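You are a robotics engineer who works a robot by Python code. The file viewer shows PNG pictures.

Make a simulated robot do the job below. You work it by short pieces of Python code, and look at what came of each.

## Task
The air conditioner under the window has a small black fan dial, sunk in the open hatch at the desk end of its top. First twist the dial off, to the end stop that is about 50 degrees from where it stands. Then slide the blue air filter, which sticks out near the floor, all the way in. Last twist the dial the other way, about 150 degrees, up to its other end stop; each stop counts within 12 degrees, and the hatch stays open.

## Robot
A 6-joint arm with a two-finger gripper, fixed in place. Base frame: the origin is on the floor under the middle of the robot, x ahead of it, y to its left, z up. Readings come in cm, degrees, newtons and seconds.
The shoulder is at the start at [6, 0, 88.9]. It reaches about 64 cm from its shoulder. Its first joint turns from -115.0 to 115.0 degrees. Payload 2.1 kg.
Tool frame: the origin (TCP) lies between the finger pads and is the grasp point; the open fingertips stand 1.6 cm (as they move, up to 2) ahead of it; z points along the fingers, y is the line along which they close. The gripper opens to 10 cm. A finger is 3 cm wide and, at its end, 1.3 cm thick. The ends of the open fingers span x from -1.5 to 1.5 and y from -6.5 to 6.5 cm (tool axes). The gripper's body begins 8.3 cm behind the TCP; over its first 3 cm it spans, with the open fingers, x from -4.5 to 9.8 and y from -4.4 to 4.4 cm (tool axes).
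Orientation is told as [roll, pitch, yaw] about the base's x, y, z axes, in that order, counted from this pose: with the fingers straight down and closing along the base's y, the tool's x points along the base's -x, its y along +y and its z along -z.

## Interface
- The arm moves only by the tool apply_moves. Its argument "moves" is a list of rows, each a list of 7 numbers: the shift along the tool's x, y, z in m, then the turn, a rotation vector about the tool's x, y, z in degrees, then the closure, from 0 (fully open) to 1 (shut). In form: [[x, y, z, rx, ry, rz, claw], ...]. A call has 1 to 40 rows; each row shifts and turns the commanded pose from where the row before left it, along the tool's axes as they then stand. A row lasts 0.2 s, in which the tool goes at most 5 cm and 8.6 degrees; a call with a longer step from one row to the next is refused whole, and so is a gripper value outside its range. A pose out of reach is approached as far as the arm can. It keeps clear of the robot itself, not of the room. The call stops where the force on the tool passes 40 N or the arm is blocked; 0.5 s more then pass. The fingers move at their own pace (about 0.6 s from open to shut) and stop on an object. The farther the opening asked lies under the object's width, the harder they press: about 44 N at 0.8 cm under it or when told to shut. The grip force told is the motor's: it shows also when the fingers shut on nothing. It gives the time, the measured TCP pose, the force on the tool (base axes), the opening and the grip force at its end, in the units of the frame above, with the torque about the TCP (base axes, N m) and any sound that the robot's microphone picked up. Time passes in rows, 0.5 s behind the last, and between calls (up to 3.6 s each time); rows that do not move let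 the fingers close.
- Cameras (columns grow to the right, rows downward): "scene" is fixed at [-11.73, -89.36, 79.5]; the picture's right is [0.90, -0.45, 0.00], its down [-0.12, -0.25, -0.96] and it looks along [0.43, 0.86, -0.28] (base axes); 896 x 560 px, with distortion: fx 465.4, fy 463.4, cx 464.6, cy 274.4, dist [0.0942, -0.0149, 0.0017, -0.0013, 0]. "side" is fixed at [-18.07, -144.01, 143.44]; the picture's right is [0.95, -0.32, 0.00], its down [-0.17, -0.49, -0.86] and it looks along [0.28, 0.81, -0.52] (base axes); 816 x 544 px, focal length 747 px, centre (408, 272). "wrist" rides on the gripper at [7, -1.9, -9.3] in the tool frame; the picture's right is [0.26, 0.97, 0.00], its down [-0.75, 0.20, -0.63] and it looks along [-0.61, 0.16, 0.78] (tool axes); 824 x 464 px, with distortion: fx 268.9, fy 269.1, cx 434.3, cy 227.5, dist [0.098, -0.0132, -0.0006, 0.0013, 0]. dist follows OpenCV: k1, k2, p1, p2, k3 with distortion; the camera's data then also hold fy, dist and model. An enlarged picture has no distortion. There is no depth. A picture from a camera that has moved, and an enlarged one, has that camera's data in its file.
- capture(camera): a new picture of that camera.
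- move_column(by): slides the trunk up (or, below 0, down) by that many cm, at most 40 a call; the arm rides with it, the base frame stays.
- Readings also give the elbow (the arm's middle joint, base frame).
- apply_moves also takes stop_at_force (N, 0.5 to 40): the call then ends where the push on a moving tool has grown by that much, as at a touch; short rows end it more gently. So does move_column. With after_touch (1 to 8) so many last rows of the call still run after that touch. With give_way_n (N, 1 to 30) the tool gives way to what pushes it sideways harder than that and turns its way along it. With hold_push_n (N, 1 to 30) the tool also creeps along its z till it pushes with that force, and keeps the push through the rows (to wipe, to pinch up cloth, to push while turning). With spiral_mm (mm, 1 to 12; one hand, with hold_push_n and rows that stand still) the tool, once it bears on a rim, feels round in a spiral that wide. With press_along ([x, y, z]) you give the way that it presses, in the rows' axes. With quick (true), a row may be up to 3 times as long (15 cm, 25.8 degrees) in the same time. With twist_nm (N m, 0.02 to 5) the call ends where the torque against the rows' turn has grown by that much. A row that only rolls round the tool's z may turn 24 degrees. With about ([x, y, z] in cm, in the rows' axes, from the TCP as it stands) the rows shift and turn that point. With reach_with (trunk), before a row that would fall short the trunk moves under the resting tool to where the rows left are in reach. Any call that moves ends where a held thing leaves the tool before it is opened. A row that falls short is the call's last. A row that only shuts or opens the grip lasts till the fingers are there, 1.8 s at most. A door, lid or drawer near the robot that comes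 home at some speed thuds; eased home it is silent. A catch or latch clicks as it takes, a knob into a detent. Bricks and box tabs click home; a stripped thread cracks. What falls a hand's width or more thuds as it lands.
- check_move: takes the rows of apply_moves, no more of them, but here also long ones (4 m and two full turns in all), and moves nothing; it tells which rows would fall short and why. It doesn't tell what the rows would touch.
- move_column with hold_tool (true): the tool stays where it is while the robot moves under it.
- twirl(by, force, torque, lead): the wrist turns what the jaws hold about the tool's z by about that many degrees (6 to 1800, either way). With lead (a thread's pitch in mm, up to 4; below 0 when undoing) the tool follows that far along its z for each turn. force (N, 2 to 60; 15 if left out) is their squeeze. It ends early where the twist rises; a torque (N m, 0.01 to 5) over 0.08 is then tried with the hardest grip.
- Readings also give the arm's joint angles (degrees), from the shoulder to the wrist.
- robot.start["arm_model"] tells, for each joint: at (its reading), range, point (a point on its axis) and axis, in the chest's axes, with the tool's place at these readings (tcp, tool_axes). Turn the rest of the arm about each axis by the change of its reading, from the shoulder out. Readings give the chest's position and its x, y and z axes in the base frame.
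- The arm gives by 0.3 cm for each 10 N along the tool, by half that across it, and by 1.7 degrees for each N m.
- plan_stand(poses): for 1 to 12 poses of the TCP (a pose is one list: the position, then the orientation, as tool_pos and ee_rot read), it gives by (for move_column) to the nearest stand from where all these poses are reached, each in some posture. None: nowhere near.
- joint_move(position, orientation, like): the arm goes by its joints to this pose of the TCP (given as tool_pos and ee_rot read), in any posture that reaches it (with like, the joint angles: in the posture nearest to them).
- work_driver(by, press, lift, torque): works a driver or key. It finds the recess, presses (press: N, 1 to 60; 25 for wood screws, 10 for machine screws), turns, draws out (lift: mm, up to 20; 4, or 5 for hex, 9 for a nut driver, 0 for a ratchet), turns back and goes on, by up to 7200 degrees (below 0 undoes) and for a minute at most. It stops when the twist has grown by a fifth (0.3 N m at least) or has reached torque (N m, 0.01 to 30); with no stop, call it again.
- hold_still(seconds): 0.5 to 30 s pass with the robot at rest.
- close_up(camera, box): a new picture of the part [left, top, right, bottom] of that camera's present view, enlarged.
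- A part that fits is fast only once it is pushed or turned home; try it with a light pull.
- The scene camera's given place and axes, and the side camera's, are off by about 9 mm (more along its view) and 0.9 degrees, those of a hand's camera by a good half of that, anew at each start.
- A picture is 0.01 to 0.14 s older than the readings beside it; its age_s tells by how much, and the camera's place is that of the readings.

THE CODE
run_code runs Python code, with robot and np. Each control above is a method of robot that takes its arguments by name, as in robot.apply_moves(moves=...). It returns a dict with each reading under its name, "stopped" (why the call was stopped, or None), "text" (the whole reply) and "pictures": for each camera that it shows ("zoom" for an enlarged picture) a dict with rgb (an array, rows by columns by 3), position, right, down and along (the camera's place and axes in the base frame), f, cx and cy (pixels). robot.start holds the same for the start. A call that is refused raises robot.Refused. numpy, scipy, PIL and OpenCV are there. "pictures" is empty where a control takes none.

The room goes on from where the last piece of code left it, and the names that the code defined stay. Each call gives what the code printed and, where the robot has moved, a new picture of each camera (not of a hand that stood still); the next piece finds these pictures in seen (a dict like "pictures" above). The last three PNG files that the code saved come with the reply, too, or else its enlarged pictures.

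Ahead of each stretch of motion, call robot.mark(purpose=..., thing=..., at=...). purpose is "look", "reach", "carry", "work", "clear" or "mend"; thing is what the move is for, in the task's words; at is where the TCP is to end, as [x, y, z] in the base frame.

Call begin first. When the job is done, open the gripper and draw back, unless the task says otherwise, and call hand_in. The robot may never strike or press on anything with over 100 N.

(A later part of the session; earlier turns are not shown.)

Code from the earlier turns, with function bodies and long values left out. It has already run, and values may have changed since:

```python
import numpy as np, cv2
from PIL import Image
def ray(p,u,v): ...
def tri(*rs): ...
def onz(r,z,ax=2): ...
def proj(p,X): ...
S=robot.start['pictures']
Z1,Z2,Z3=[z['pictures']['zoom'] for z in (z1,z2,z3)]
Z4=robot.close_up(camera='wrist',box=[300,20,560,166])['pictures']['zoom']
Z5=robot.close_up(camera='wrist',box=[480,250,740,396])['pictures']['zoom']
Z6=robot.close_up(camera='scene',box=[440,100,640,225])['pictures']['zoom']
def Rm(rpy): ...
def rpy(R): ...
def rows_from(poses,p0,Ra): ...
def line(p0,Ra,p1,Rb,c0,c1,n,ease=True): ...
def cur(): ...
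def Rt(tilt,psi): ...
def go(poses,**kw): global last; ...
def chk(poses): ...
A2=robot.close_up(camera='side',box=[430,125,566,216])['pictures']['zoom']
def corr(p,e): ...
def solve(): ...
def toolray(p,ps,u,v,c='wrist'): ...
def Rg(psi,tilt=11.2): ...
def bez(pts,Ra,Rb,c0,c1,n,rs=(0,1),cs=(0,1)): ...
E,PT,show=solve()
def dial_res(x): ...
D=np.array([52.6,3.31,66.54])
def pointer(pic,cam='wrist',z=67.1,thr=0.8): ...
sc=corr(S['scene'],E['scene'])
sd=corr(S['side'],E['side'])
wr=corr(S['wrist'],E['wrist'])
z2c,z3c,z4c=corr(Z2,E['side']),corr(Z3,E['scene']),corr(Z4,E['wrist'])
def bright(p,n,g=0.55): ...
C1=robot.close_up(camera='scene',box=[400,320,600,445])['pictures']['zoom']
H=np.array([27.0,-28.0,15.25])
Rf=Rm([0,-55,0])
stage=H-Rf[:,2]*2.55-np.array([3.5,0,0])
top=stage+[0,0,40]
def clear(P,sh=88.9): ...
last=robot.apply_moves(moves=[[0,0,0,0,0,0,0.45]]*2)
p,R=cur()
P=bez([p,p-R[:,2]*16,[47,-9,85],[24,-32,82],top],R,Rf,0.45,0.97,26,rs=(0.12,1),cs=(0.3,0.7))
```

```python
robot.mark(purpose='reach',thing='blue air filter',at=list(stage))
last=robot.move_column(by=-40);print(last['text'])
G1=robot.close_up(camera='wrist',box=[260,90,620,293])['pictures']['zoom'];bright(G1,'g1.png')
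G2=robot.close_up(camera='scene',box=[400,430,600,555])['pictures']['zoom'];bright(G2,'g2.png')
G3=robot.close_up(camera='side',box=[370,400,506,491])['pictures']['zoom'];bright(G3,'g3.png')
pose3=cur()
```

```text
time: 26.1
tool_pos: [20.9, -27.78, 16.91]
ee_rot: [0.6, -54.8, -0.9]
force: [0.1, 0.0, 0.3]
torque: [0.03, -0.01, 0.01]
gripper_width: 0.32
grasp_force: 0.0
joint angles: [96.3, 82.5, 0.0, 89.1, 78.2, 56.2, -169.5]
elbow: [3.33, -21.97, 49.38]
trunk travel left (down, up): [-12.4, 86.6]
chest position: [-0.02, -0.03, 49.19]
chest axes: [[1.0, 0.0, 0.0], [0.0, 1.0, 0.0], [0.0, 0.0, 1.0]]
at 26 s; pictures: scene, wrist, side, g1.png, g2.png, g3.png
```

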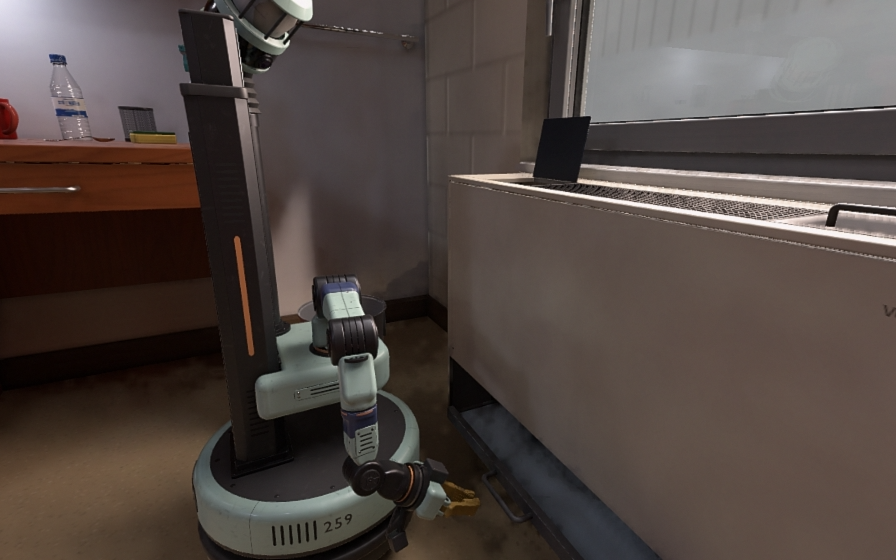

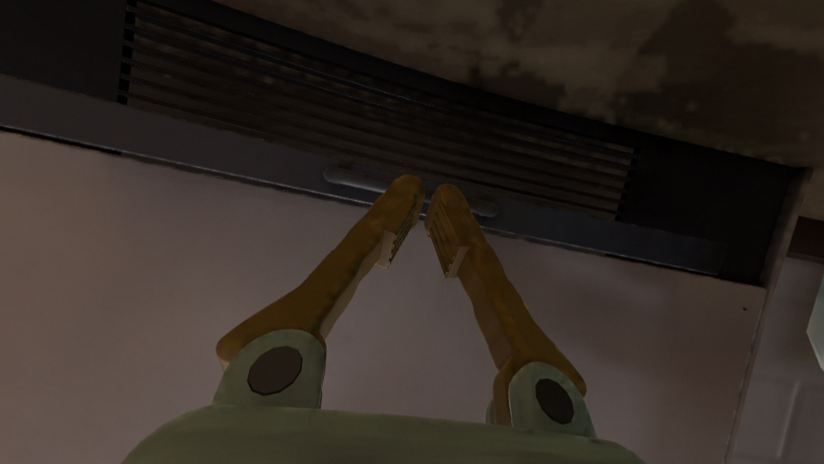

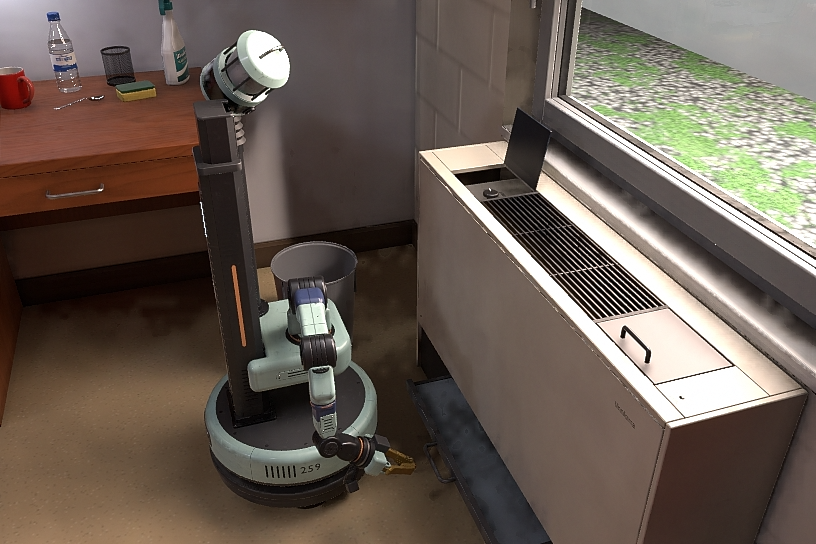

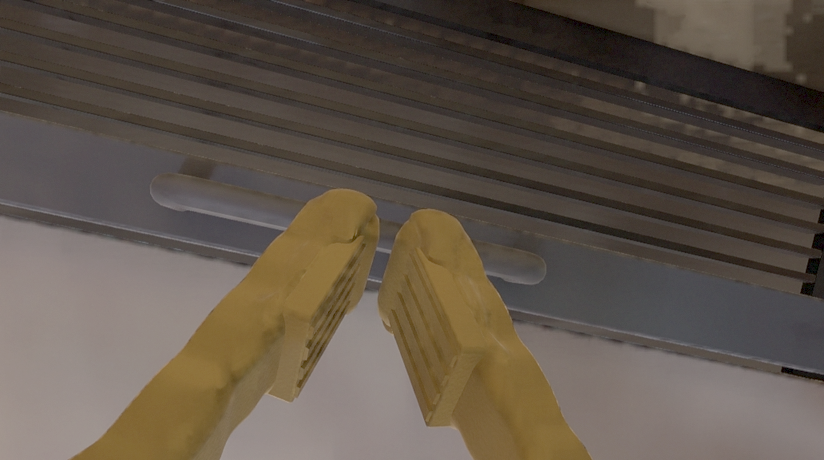

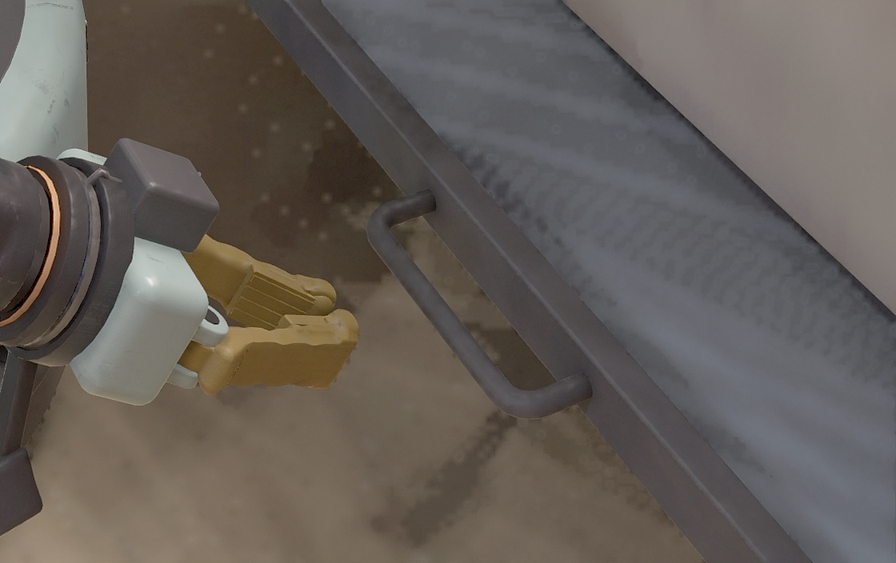

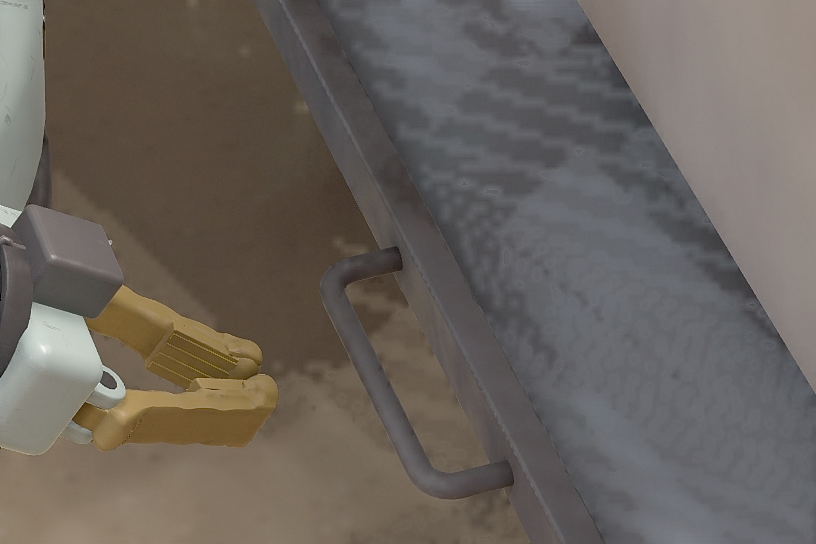

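```python
g1,g2,g3=corr(G1,E['wrist']),corr(G2,E['scene']),corr(G3,E['side'])
rs=[ray(g1,200,195),ray(g1,280,213),ray(g1,505,263),ray(g2,410,278),ray(g2,475,360),ray(g3,355,340),ray(g3,400,433),ray(z4c,437,156)]
A=[];b=[]
for o,d in rs:
    n=np.array([-d[2],d[0]]);n/=np.linalg.norm(n);A.append(n);b.append(n@o[[0,2]])
xz=np.linalg.lstsq(np.array(A),np.array(b),rcond=None)[0];print(xz,(np.array(A)@xz-b).round(2))
print(onz(ray(g1,150,188),xz[0]+.5,0),onz(ray(g1,547,268),xz[0]+.5,0))
print('front bar low/high',onz(ray(g1,100,134),30.3,0),onz(ray(g1,100,226),30.3,0),onz(ray(g1,700,270),30.3,0),onz(ray(g1,700,352),30.3,0))
p,R=cur()
print(proj(g2,p+R[:,2]*2),proj(g3,p+R[:,2]*2))
H=np.array([xz[0],-27.8,xz[1]]);c0=H-R[:,2]*2.5;print(c0)
chk([(c0+[dx,0,0],R,0.97) for dx in (-1,0,4,8,12,14,16)])
```

```text
[27.10198989 15.20833454] [ 0.02  0.   -0.04  0.03  0.01 -0.01  0.04 -0.06]
[ 27.6  -34.31  15.27] [ 27.6  -21.72  15.09]
front bar low/high [ 30.3  -36.84  13.74] [ 30.3  -36.34  16.73] [ 30.3  -14.57  13.76] [ 30.3  -13.77  16.88]
[342.05045646 340.19586571] [265.38536493 401.51027727]
[ 25.05908045 -27.7940901   16.64933631]
every row is in reach
at 26 s; pictures: scene, wrist, side
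```

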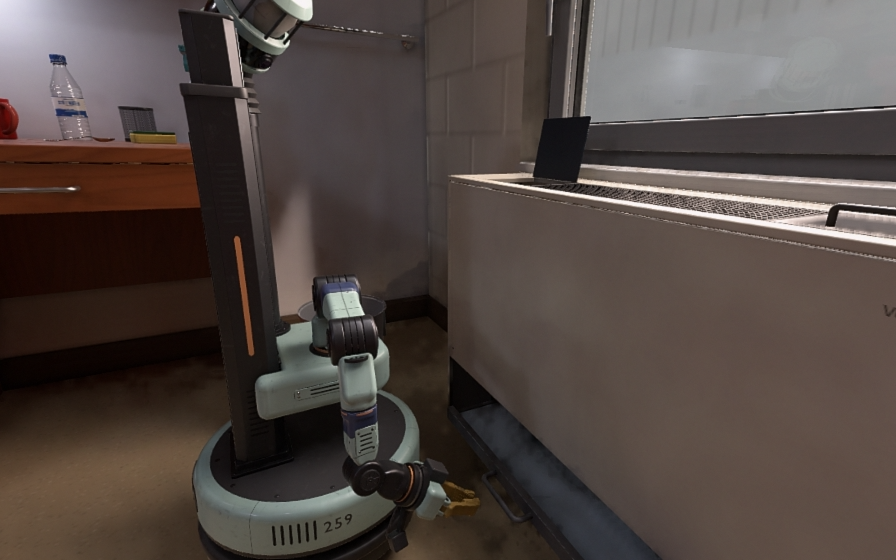

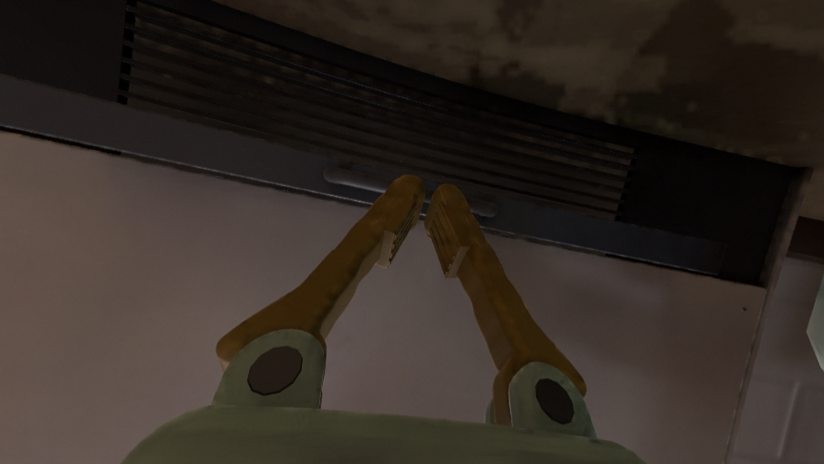

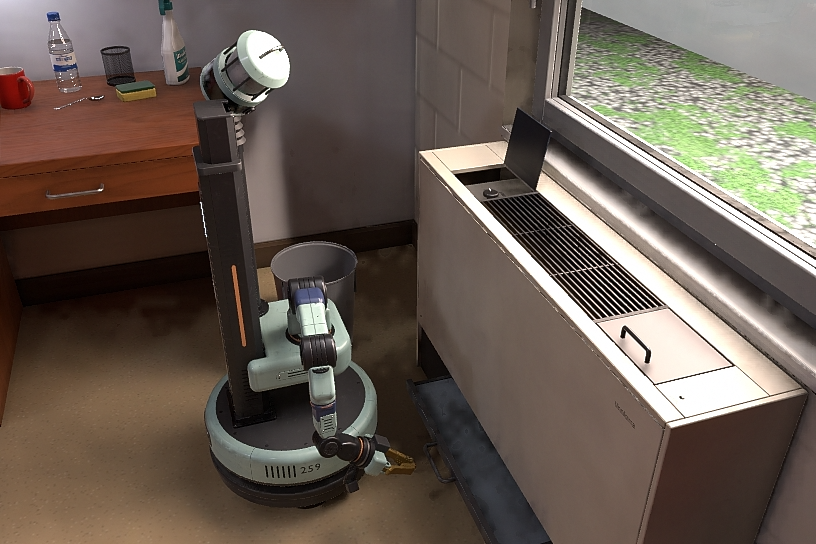

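```python
p,R=cur()
xs=[22.5,24.3,26,28,30,32,34,35.6]+list(np.arange(35.85,39.01,0.2))
P=[(np.array([x,-27.9,16.45 if x>23 else 16.65]),R,0.97) for x in xs]
robot.mark(purpose='work',thing='blue air filter',at=[37.5,-27.9,16.45])
go(P,stop_at_force=20)
G4=robot.close_up(camera='wrist',box=[60,20,800,437])['pictures']['zoom'];bright(G4,'g1.png')
G5=robot.close_up(camera='scene',box=[420,370,724,560])['pictures']['zoom'];bright(G5,'g2.png')
G6=robot.close_up(camera='side',box=[350,350,640,544])['pictures']['zoom'];bright(G6,'g3.png')
```

```text
time: 35.4
tool_pos: [37.67, -27.83, 16.44]
ee_rot: [1.0, -54.4, -0.8]
force: [-4.4, 1.2, 2.0]
torque: [0.02, 0.0, 0.07]
gripper_width: 0.01
grasp_force: 38.9
joint angles: [63.8, 86.5, 0.0, 75.3, 102.1, 48.4, -157.4]
elbow: [15.89, -19.75, 47.73]
joints allow a turn about the tool's z of: [330.0, -10.0]
trunk travel left (down, up): [-12.7, 86.3]
chest position: [-0.02, -0.02, 49.19]
chest axes: [[1.0, 0.0008, 0.0005], [-0.0008, 1.0, -0.0003], [-0.0005, 0.0003, 1.0]]
stopped in row 23: the force on the tool changed by as much as was asked; the commanded pose now lies on the row's line, as far along as the tool got
at 35 s; pictures: scene, wrist, side, g1.png, g2.png, g3.png
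```

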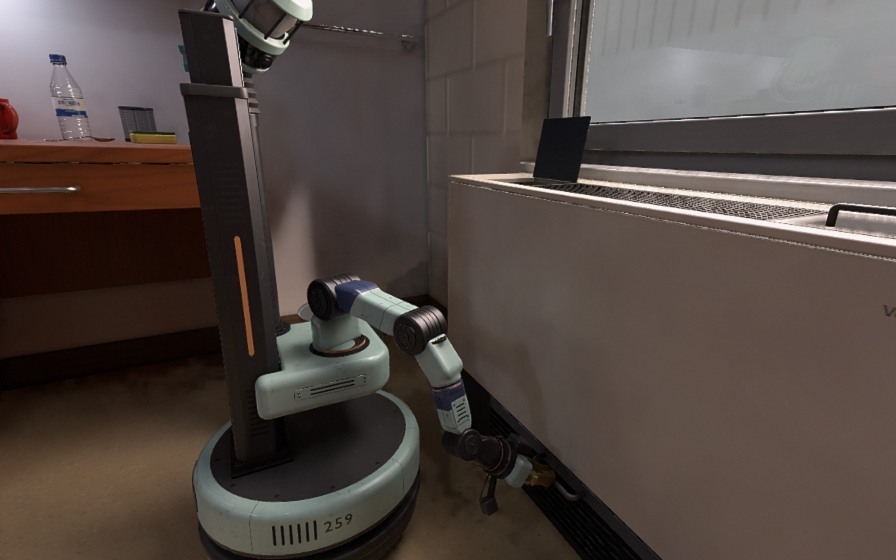

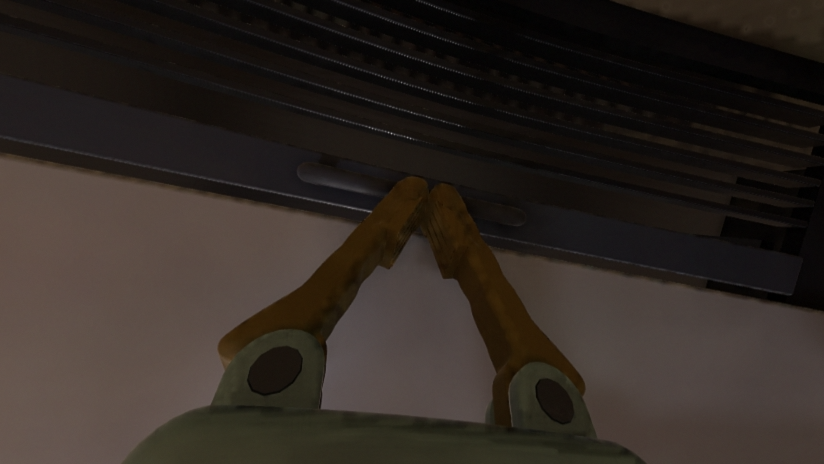

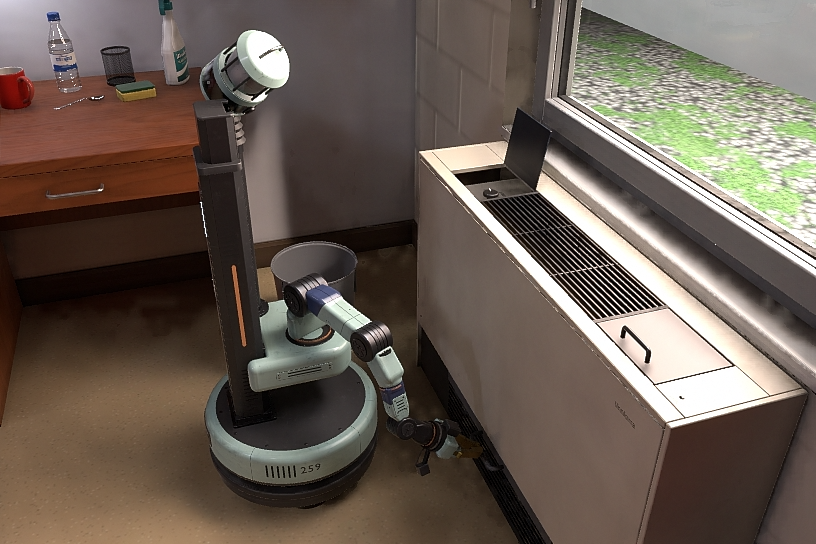

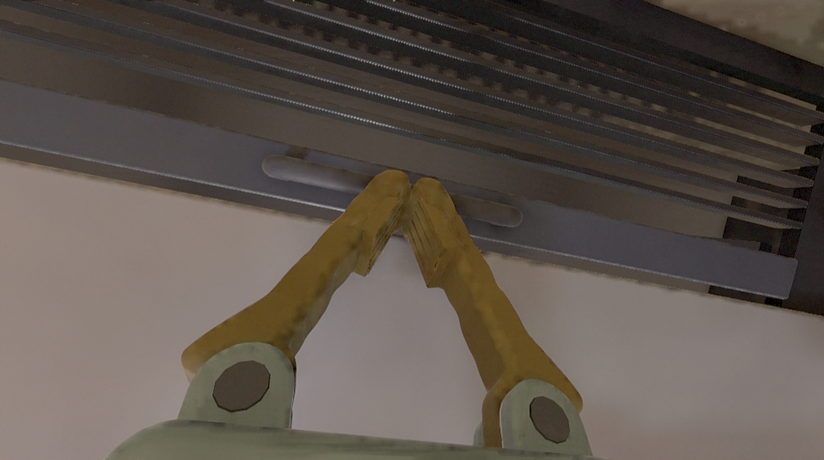

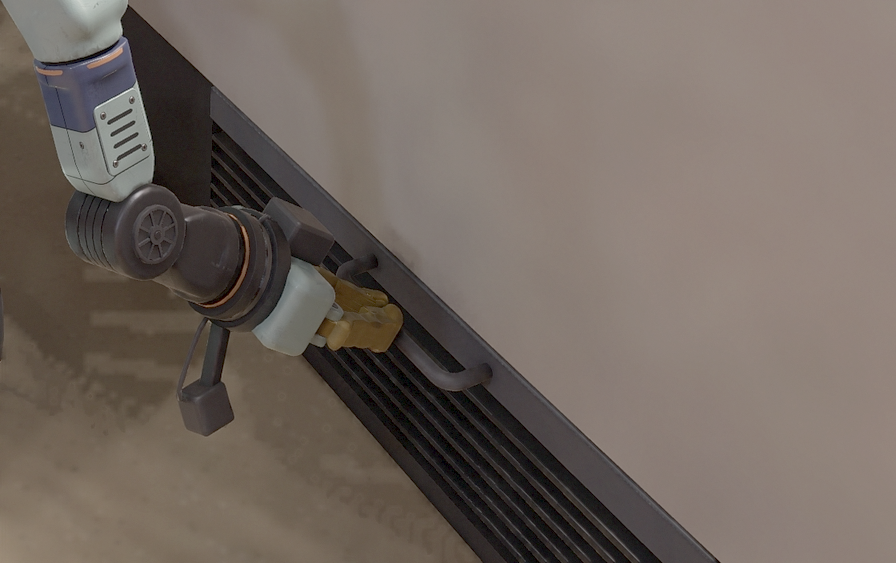

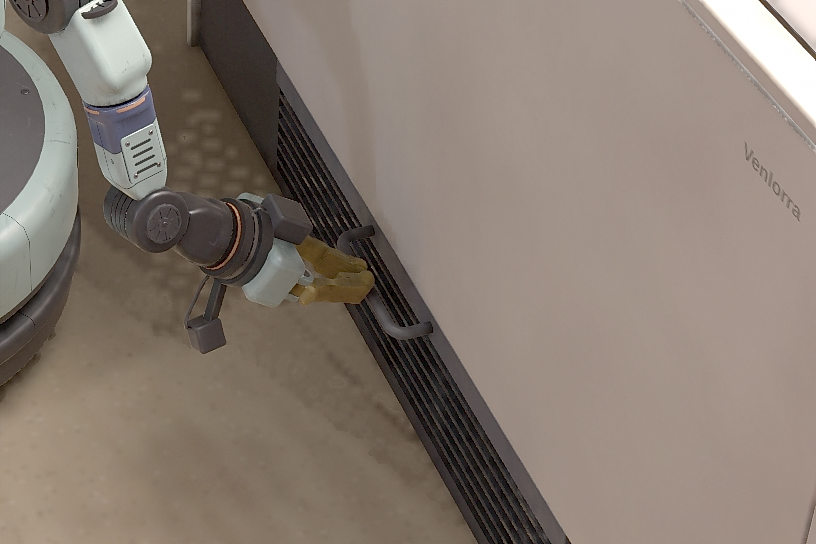

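```python
g4,g5,g6=corr(G4,E['wrist']),corr(G5,E['scene']),corr(G6,E['side'])
print('near root',tri(ray(g5,490,374),ray(g6,431,327)),onz(ray(g5,490,374),15.2),onz(ray(g6,431,327),15.2))
print('far end low',tri(ray(g4,798,258),ray(g5,211,117),ray(g6,277,85)))
print('plinth foot',onz(ray(g6,203,47),0),onz(ray(g6,276,187),0),onz(ray(g6,472,543),0),onz(ray(g5,480,562),0))
G7=robot.close_up(camera='wrist',box=[624,200,824,330])['pictures']['zoom'];bright(G7,'g1.png',0.45)
G8=robot.close_up(camera='scene',box=[460,380,540,430])['pictures']['zoom'];bright(G8,'g2.png',0.45)
G9=robot.close_up(camera='side',box=[410,340,500,400])['pictures']['zoom'];bright(G9,'g3.png',0.45)
```

```text
near root (array([ 42.26, -33.93,  15.2 ]), [0.11, 0.11]) [ 42.2  -34.07  15.2 ] [ 42.29 -33.79  15.2 ]
far end low (array([42.34,  0.94, 13.85]), [0.22, 0.24, 0.13])
plinth foot [43.39 24.89  0.  ] [42.8   1.53  0.  ] [ 42.48 -43.68   0.  ] [ 42.77 -34.11   0.  ]
at 35 s; pictures: g1.png, g2.png, g3.png
```

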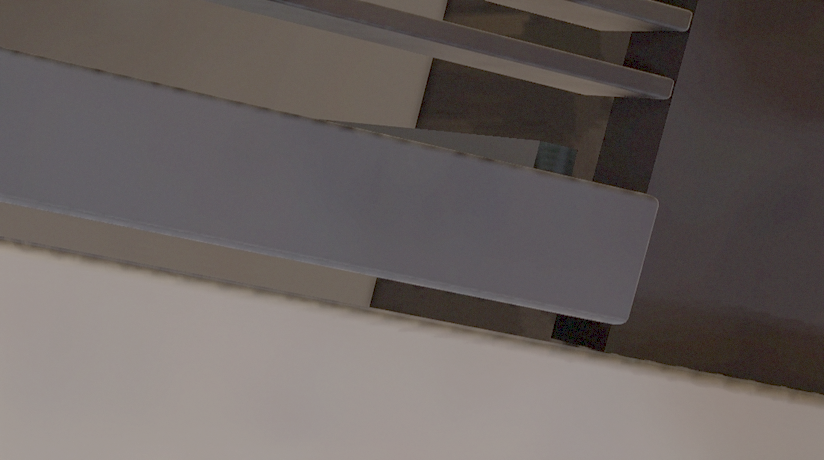

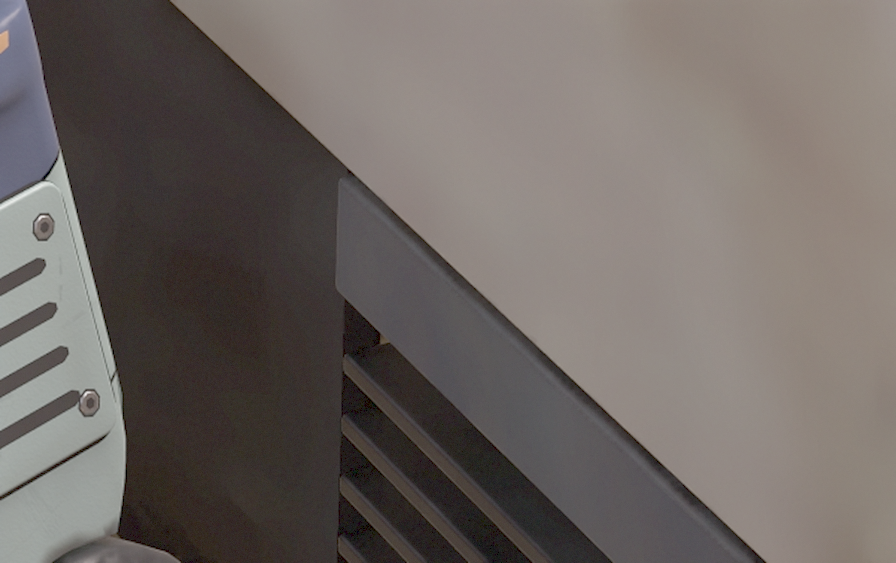

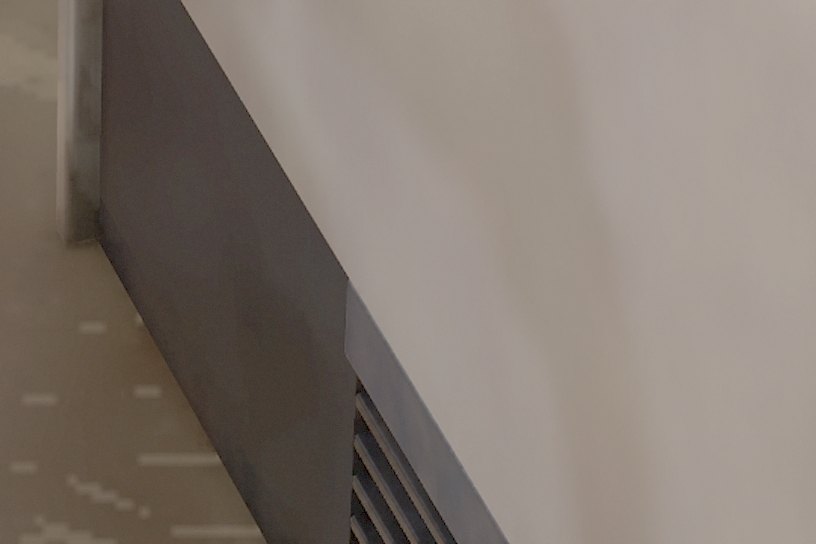

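```python
p,R=cur()
back=np.array([29.5,-26.5,29.0]);Rb=Rm([0,-45,0])
P=bez([p,p+[-6,0,1.5],back],R,Rb,0.97,0.46,9,rs=(0.2,1),cs=(0.25,1))
if chk(P):
    robot.mark(purpose='clear',thing='blue air filter',at=list(back))
    r=go(P)
    if r['stopped'] is None:
        Ra=Rg(74); g=D-Ra[:,2]*1.05
        robot.mark(purpose='reach',thing='fan dial',at=list(g))
        last=robot.move_column(by=40);print(last['text'])
        p,R=cur()
        pre=D-Ra[:,2]*3.6
        P=bez([p,[30,-24,84],[48,-4,86],D-Ra[:,2]*16,pre],R,Ra,0.46,0.46,22,rs=(0,0.85))
        clear(P);chk(P+[(g,Ra,0.46)])
        print(np.abs(np.array([np.linalg.norm(r[3:6]) for r in rows_from(P,p,R)])).max())
```

```text
every row is in reach
time: 37.7
tool_pos: [29.36, -26.48, 28.95]
ee_rot: [-0.7, -45.5, 0.3]
force: [0.3, 0.0, 0.3]
torque: [-0.01, 0.02, 0.02]
gripper_width: 5.39
grasp_force: 0.0
joint angles: [73.8, 45.6, 0.0, 114.2, 86.1, 43.2, -151.8]
elbow: [11.28, -17.16, 62.24]
joints allow a turn about the tool's z of: [320.0, -20.0]
trunk travel left (down, up): [-12.7, 86.3]
chest position: [-0.02, -0.03, 49.19]
chest axes: [[1.0, 0.0, 0.0], [0.0, 1.0, 0.0], [0.0, 0.0, 1.0]]
time: 43.0
tool_pos: [29.39, -26.58, 68.94]
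ee_rot: [-0.8, -45.5, 0.3]
force: [-0.3, -0.2, 0.9]
torque: [0.02, 0.01, 0.02]
gripper_width: 5.39
grasp_force: 0.0
joint angles: [73.8, 45.6, 0.0, 114.4, 86.3, 43.1, -152.0]
elbow: [10.83, -16.83, 102.2]
trunk travel left (down, up): [-52.7, 46.3]
chest position: [-0.0, 0.02, 89.08]
chest axes: [[1.0, 0.0, 0.0], [0.0, 1.0, -0.0001], [0.0, 0.0001, 1.0]]
[ 29.4 -26.4  69.8] gap 10.2 wrist [ 13.9 -26.4  85.4] 27.8
[ 29.6 -26.1  70.9] gap 9.9 wrist [ 14.3 -26.3  86.7] 27.7
[ 29.9 -25.6  72.4] gap 9.7 wrist [ 14.9 -26.1  88.5] 27.6
[ 30.5 -24.8  74. ] gap 9.5 wrist [ 15.9 -25.6  90.4] 27.5
[ 31.3 -23.6  75.7] gap 9.5 wrist [ 17.2 -24.8  92.5] 27.5
[ 32.4 -22.1  77.3] gap 9.6 wrist [ 18.9 -23.7  94.6] 27.6
[ 33.7 -20.4  78.8] gap 9.8 wrist [ 20.9 -22.2  96.5] 27.8
[ 35.3 -18.3  80. ] gap 9.8 wrist [ 23.2 -20.4  98.3] 28.4
[ 37.  -16.1  81.1] gap 10.0 wrist [ 25.8 -18.4  99.9] 29.2
[ 38.9 -13.6  81.9] gap 10.3 wrist [ 28.6 -16.  101.2] 30.3
[ 40.8 -11.1  82.3] gap 10.0 wrist [ 31.4 -13.5 102.1] 31.7
[42.7 -8.6 82.5] gap 9.6 wrist [ 34.3 -10.8 102.7] 33.3
[44.5 -6.1 82.3] gap 9.1 wrist [ 37.   -8.  102.9] 35.0
[46.2 -3.6 81.7] gap 8.5 wrist [ 39.7  -5.3 102.6] 36.7
[47.7 -1.5 80.6] gap 7.6 wrist [ 42.   -2.7 101.8] 38.4
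[49.   0.4 79.1] gap 6.2 wrist [ 44.   -0.4 100.5] 39.8
[50.   1.7 77.3] gap 4.5 wrist [45.7  1.3 98.9] 40.9
[50.7  2.5 75.4] gap 2.6 wrist [46.4  2.2 97. ] 41.3
[51.1  2.9 73.6] gap 0.8 wrist [46.9  2.6 95.2] 41.4
[51.5  3.2 72.1] gap 0.0 wrist [47.2  2.9 93.7] 41.6
[51.7  3.2 70.9] gap 0.0 wrist [47.5  2.9 92.5] 41.7
[51.9  3.3 70.1] gap 0.0 wrist [47.6  3.  91.7] 41.8
every row is in reach
6.255396388511145
at 43 s; pictures: scene, wrist, side
```

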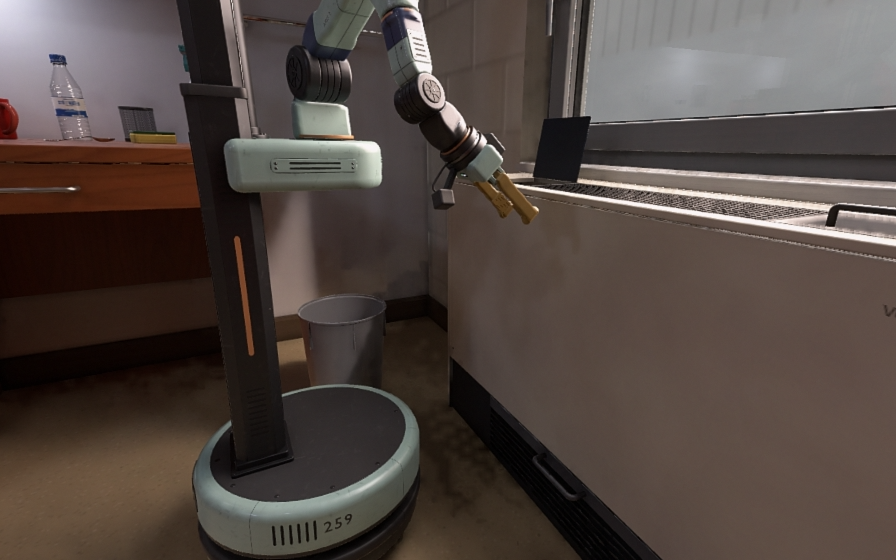

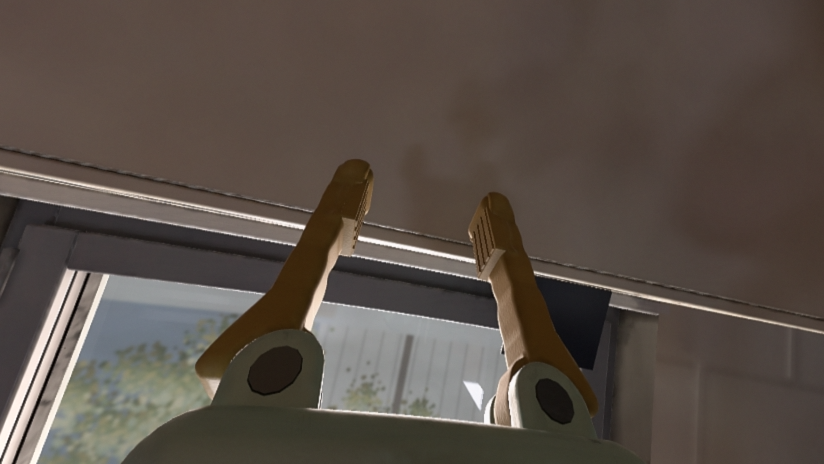

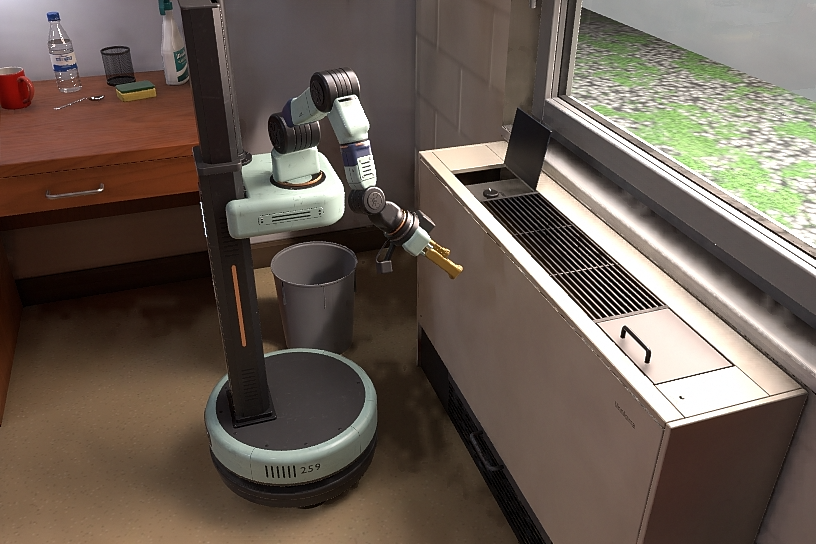

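```python
go(P)
p,R=cur();print('dial in tool',R.T@(D-p))
J1=robot.close_up(camera='wrist',box=[300,120,580,278])['pictures']['zoom'];print(pointer(J1))
j1=corr(J1,E['wrist']);im=J1['rgb'].copy()
for a in np.linspace(0,6.283,60): cv2.circle(im,tuple(int(round(t)) for t in proj(j1,D+[1.89*np.cos(a),1.89*np.sin(a),0])),1,(0,255,0),-1)
Image.fromarray(im).save('j1.png')
Image.fromarray(robot.close_up(camera='side',box=[430,125,566,216])['pictures']['zoom']['rgb']).save('j2.png')
```

```text
time: 47.8
tool_pos: [51.95, 3.16, 70.15]
ee_rot: [-10.6, -3.3, 77.9]
force: [-1.0, -0.4, -0.4]
torque: [-0.05, 0.02, -0.01]
gripper_width: 5.39
grasp_force: 0.0
joint angles: [-4.0, 70.0, 0.0, 34.1, 0.2, 64.8, -73.7]
elbow: [27.57, 1.52, 93.83]
joints allow a turn about the tool's z of: [240.0, -90.0]
trunk travel left (down, up): [-52.7, 46.3]
chest position: [-0.0, 0.03, 89.07]
chest axes: [[1.0, 0.0, 0.0], [0.0, 1.0, -0.0002], [0.0, 0.0002, 1.0]]
dial in tool [-0.07464428  0.07215178  3.6696488 ]
{'axis': np.float64(74.6), 'radial': np.float64(81.6), 'size': array([0.24, 1.41])}
at 48 s; pictures: scene, wrist, side, j1.png, j2.png
```

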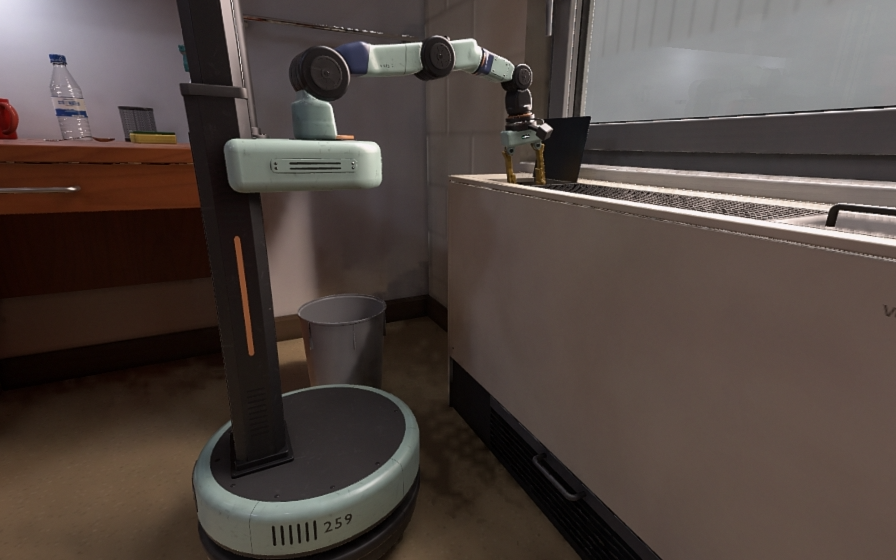

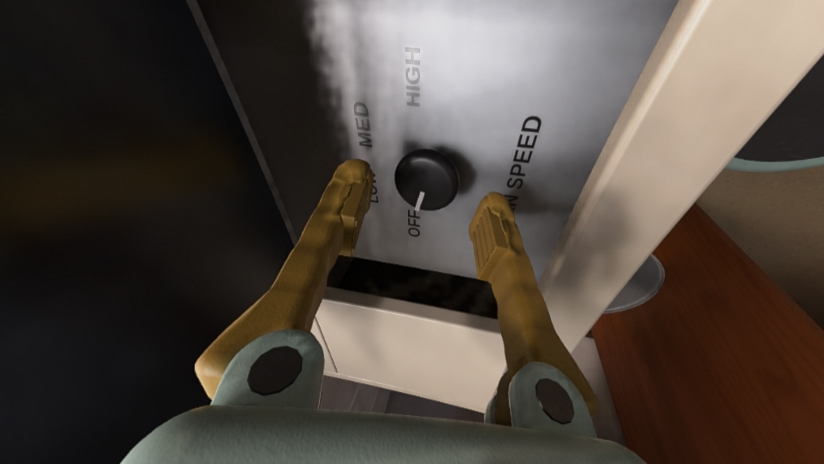

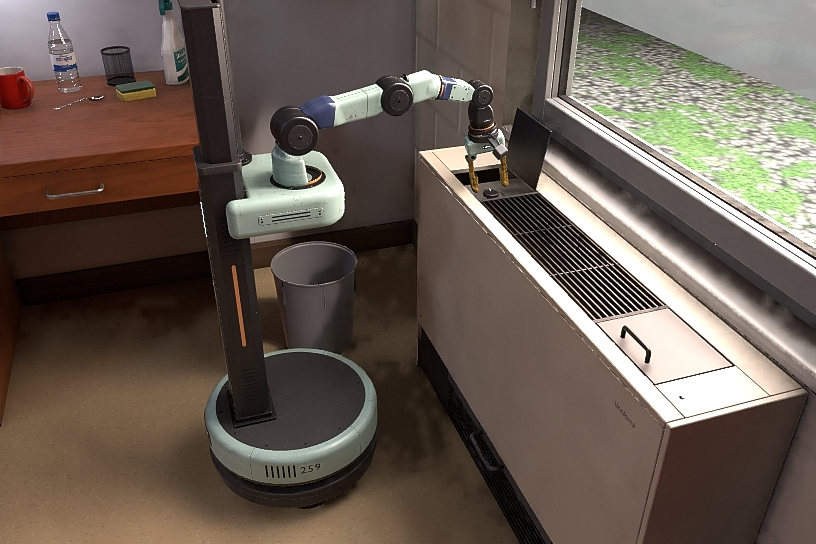

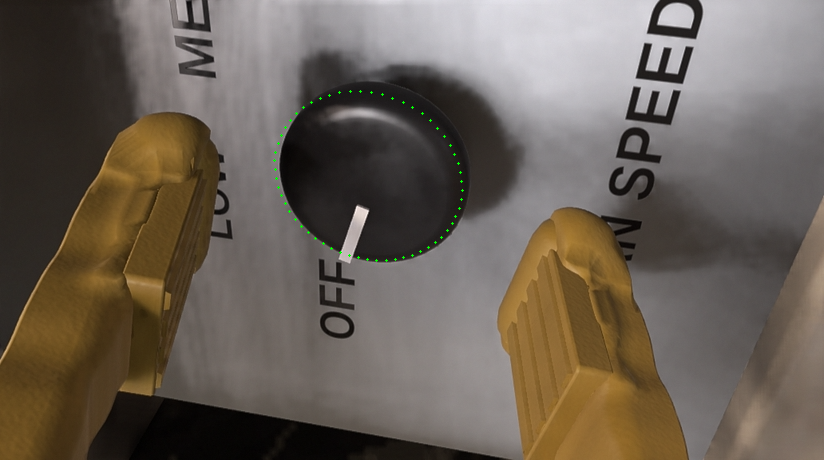

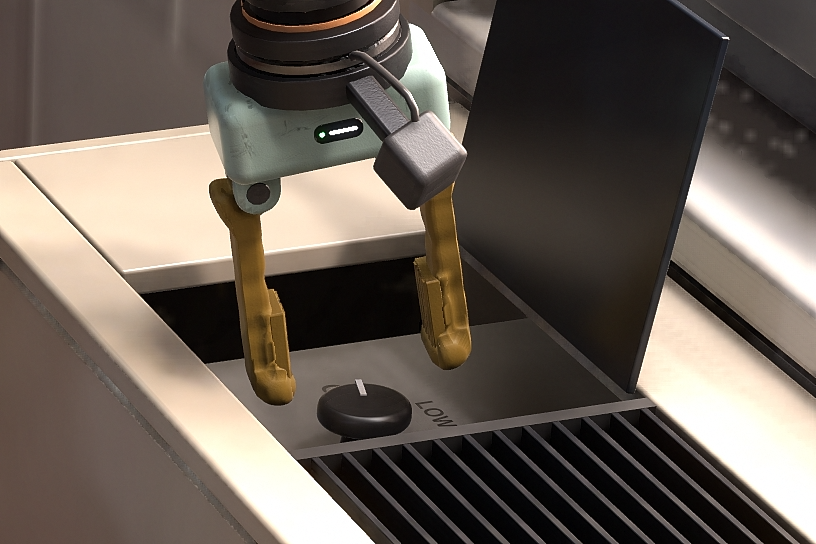

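```python
p,R=cur(); g=D+[-0.05,0,0]-Ra[:,2]*0.95
r=go(line(p,R,g,Ra,0.46,0.46,5),stop_at_force=5)
if abs(last['tool_pos'][2]-g[2])<0.4:
    last=robot.apply_moves(moves=[[0,0,0,0,0,0,0.70]]*3);print(last['text'])
J2=robot.close_up(camera='wrist',box=[300,120,580,278])['pictures']['zoom'];print(pointer(J2))
J3=robot.close_up(camera='side',box=[430,125,566,216])['pictures']['zoom']
```

```text
time: 49.5
tool_pos: [52.39, 3.32, 67.52]
ee_rot: [-11.0, -3.3, 78.5]
force: [0.2, -0.7, 0.0]
torque: [0.01, -0.04, -0.02]
gripper_width: 5.39
grasp_force: 0.1
joint angles: [-4.2, 76.6, 0.0, 28.0, 0.0, 64.0, -74.0]
elbow: [27.74, 1.4, 91.27]
joints allow a turn about the tool's z of: [240.0, -90.0]
trunk travel left (down, up): [-52.7, 46.3]
chest position: [-0.01, 0.03, 89.07]
chest axes: [[1.0, 0.0, 0.0001], [0.0, 1.0, -0.0002], [-0.0001, 0.0002, 1.0]]
time: 50.6
tool_pos: [52.59, 3.41, 67.47]
ee_rot: [-11.2, -3.1, 78.5]
force: [4.3, 0.2, 0.7]
mean force: [1.69, 0.25, 0.38]
torque: [0.04, 0.01, -0.02]
gripper_width: 3.51
grasp_force: 21.6
joint angles: [-4.2, 75.6, 0.0, 30.2, 0.0, 62.6, -74.0]
elbow: [27.68, 1.48, 91.49]
joints allow a turn about the tool's z of: [240.0, -90.0]
trunk travel left (down, up): [-52.7, 46.3]
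chest position: [0.03, -0.02, 89.12]
chest axes: [[1.0, 0.0001, -0.0008], [-0.0001, 1.0, -0.0003], [0.0008, 0.0003, 1.0]]
{'axis': np.float64(74.5), 'radial': np.float64(80.1), 'size': array([0.25, 1.4 ])}
at 51 s; pictures: scene, wrist, side, 083_zoom.png, 084_zoom.png
```

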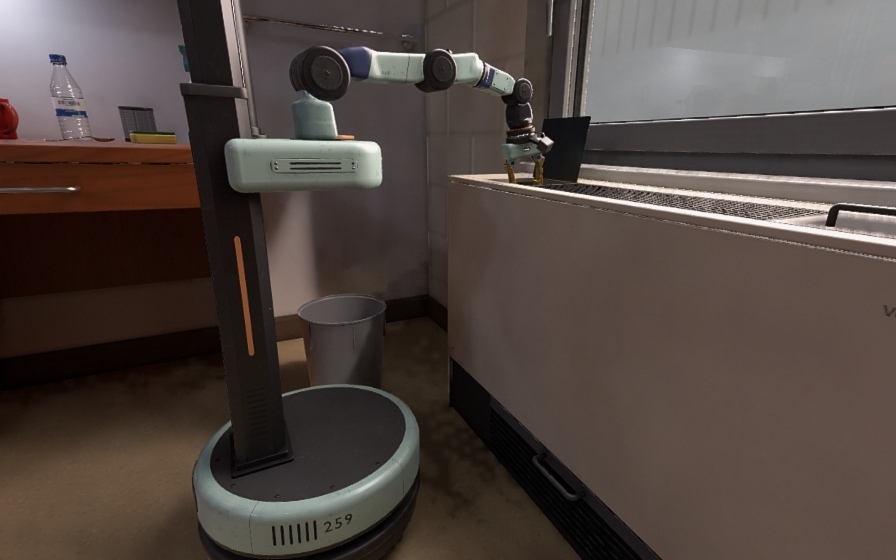

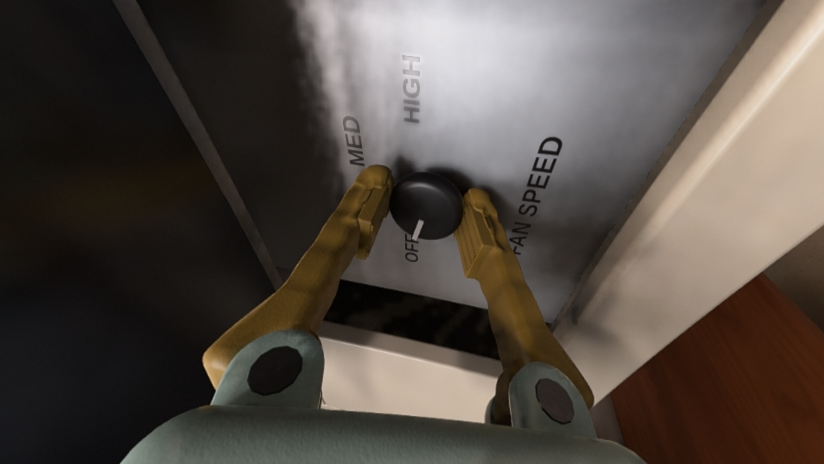

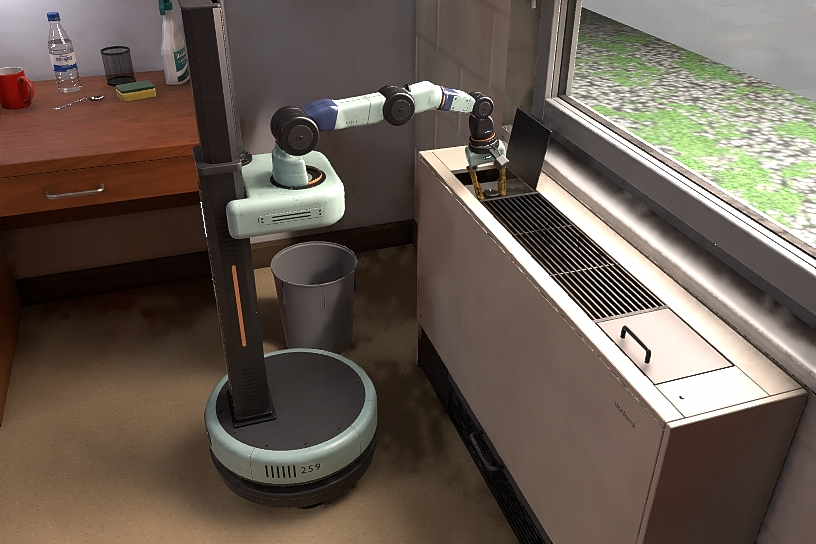

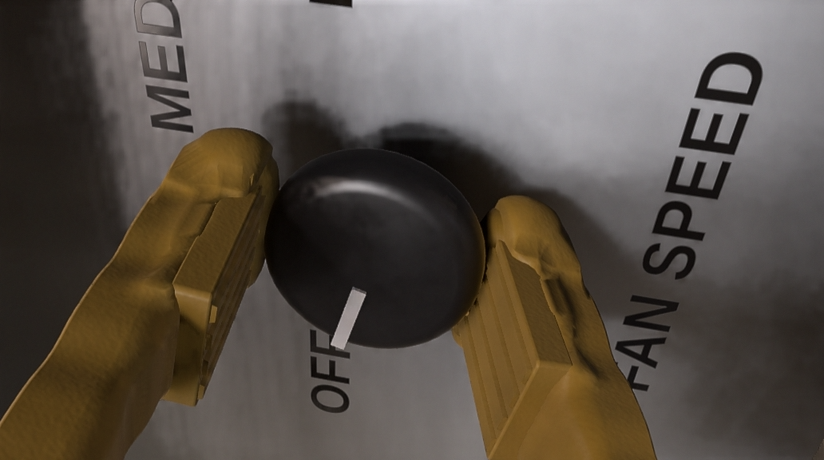

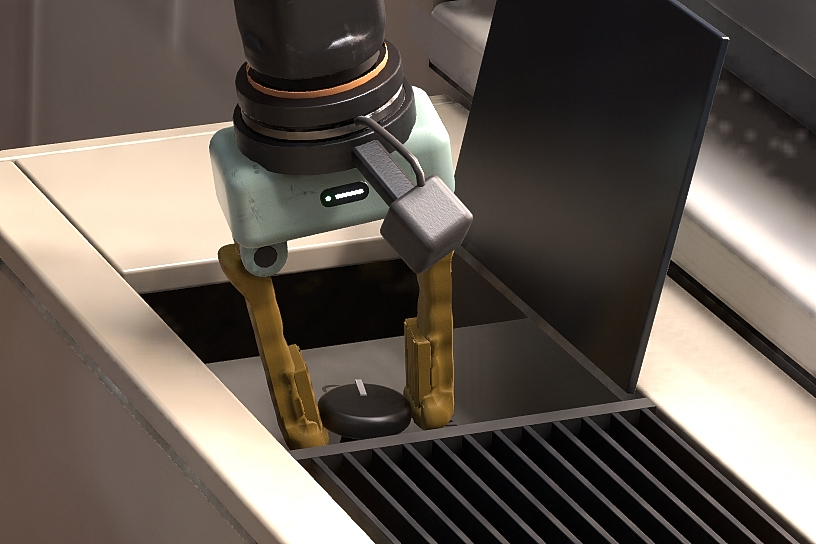

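```python
robot.mark(purpose='work',thing='fan dial',at=list(g))
steps=[2,4]+[6]*21+[5,4,3,2,2,2,1.5,1.5,1.5,1.5]
last=robot.apply_moves(moves=[[0,0,0,0,0,a,0.70] for a in steps],twist_nm=0.4);print(sum(steps),len(steps),last['text'])
J4=robot.close_up(camera='wrist',box=[300,120,580,278])['pictures']['zoom'];print(pointer(J4))
J5=robot.close_up(camera='side',box=[430,125,566,216])['pictures']['zoom'];print(pointer(J5,'side'))
```

```text
156.0 33 time: 55.4
tool_pos: [52.54, 3.24, 67.19]
ee_rot: [3.7, -10.2, -25.1]
force: [9.4, 0.6, -0.8]
torque: [-0.12, 0.04, -0.03]
gripper_width: 3.38
grasp_force: 16.1
joint angles: [-4.9, 79.3, 0.0, 23.3, -1.9, 66.6, 30.1]
elbow: [27.59, 2.26, 90.25]
joints allow a turn about the tool's z of: [140.0, -200.0]
trunk travel left (down, up): [-52.6, 46.4]
chest position: [0.24, 0.1, 89.19]
chest axes: [[1.0, 0.0003, -0.0024], [-0.0003, 1.0, -0.0004], [0.0024, 0.0004, 1.0]]
stopped in row 20: the torque grew by the amount asked; the commanded pose is now the measured one
{'axis': np.float64(-27.6), 'radial': np.float64(-26.8), 'size': array([0.25, 1.4 ])}
{'axis': np.float64(-28.2), 'radial': np.float64(-28.4), 'size': array([0.25, 0.98])}
at 55 s; pictures: scene, wrist, side, 087_zoom.png, 088_zoom.png
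```

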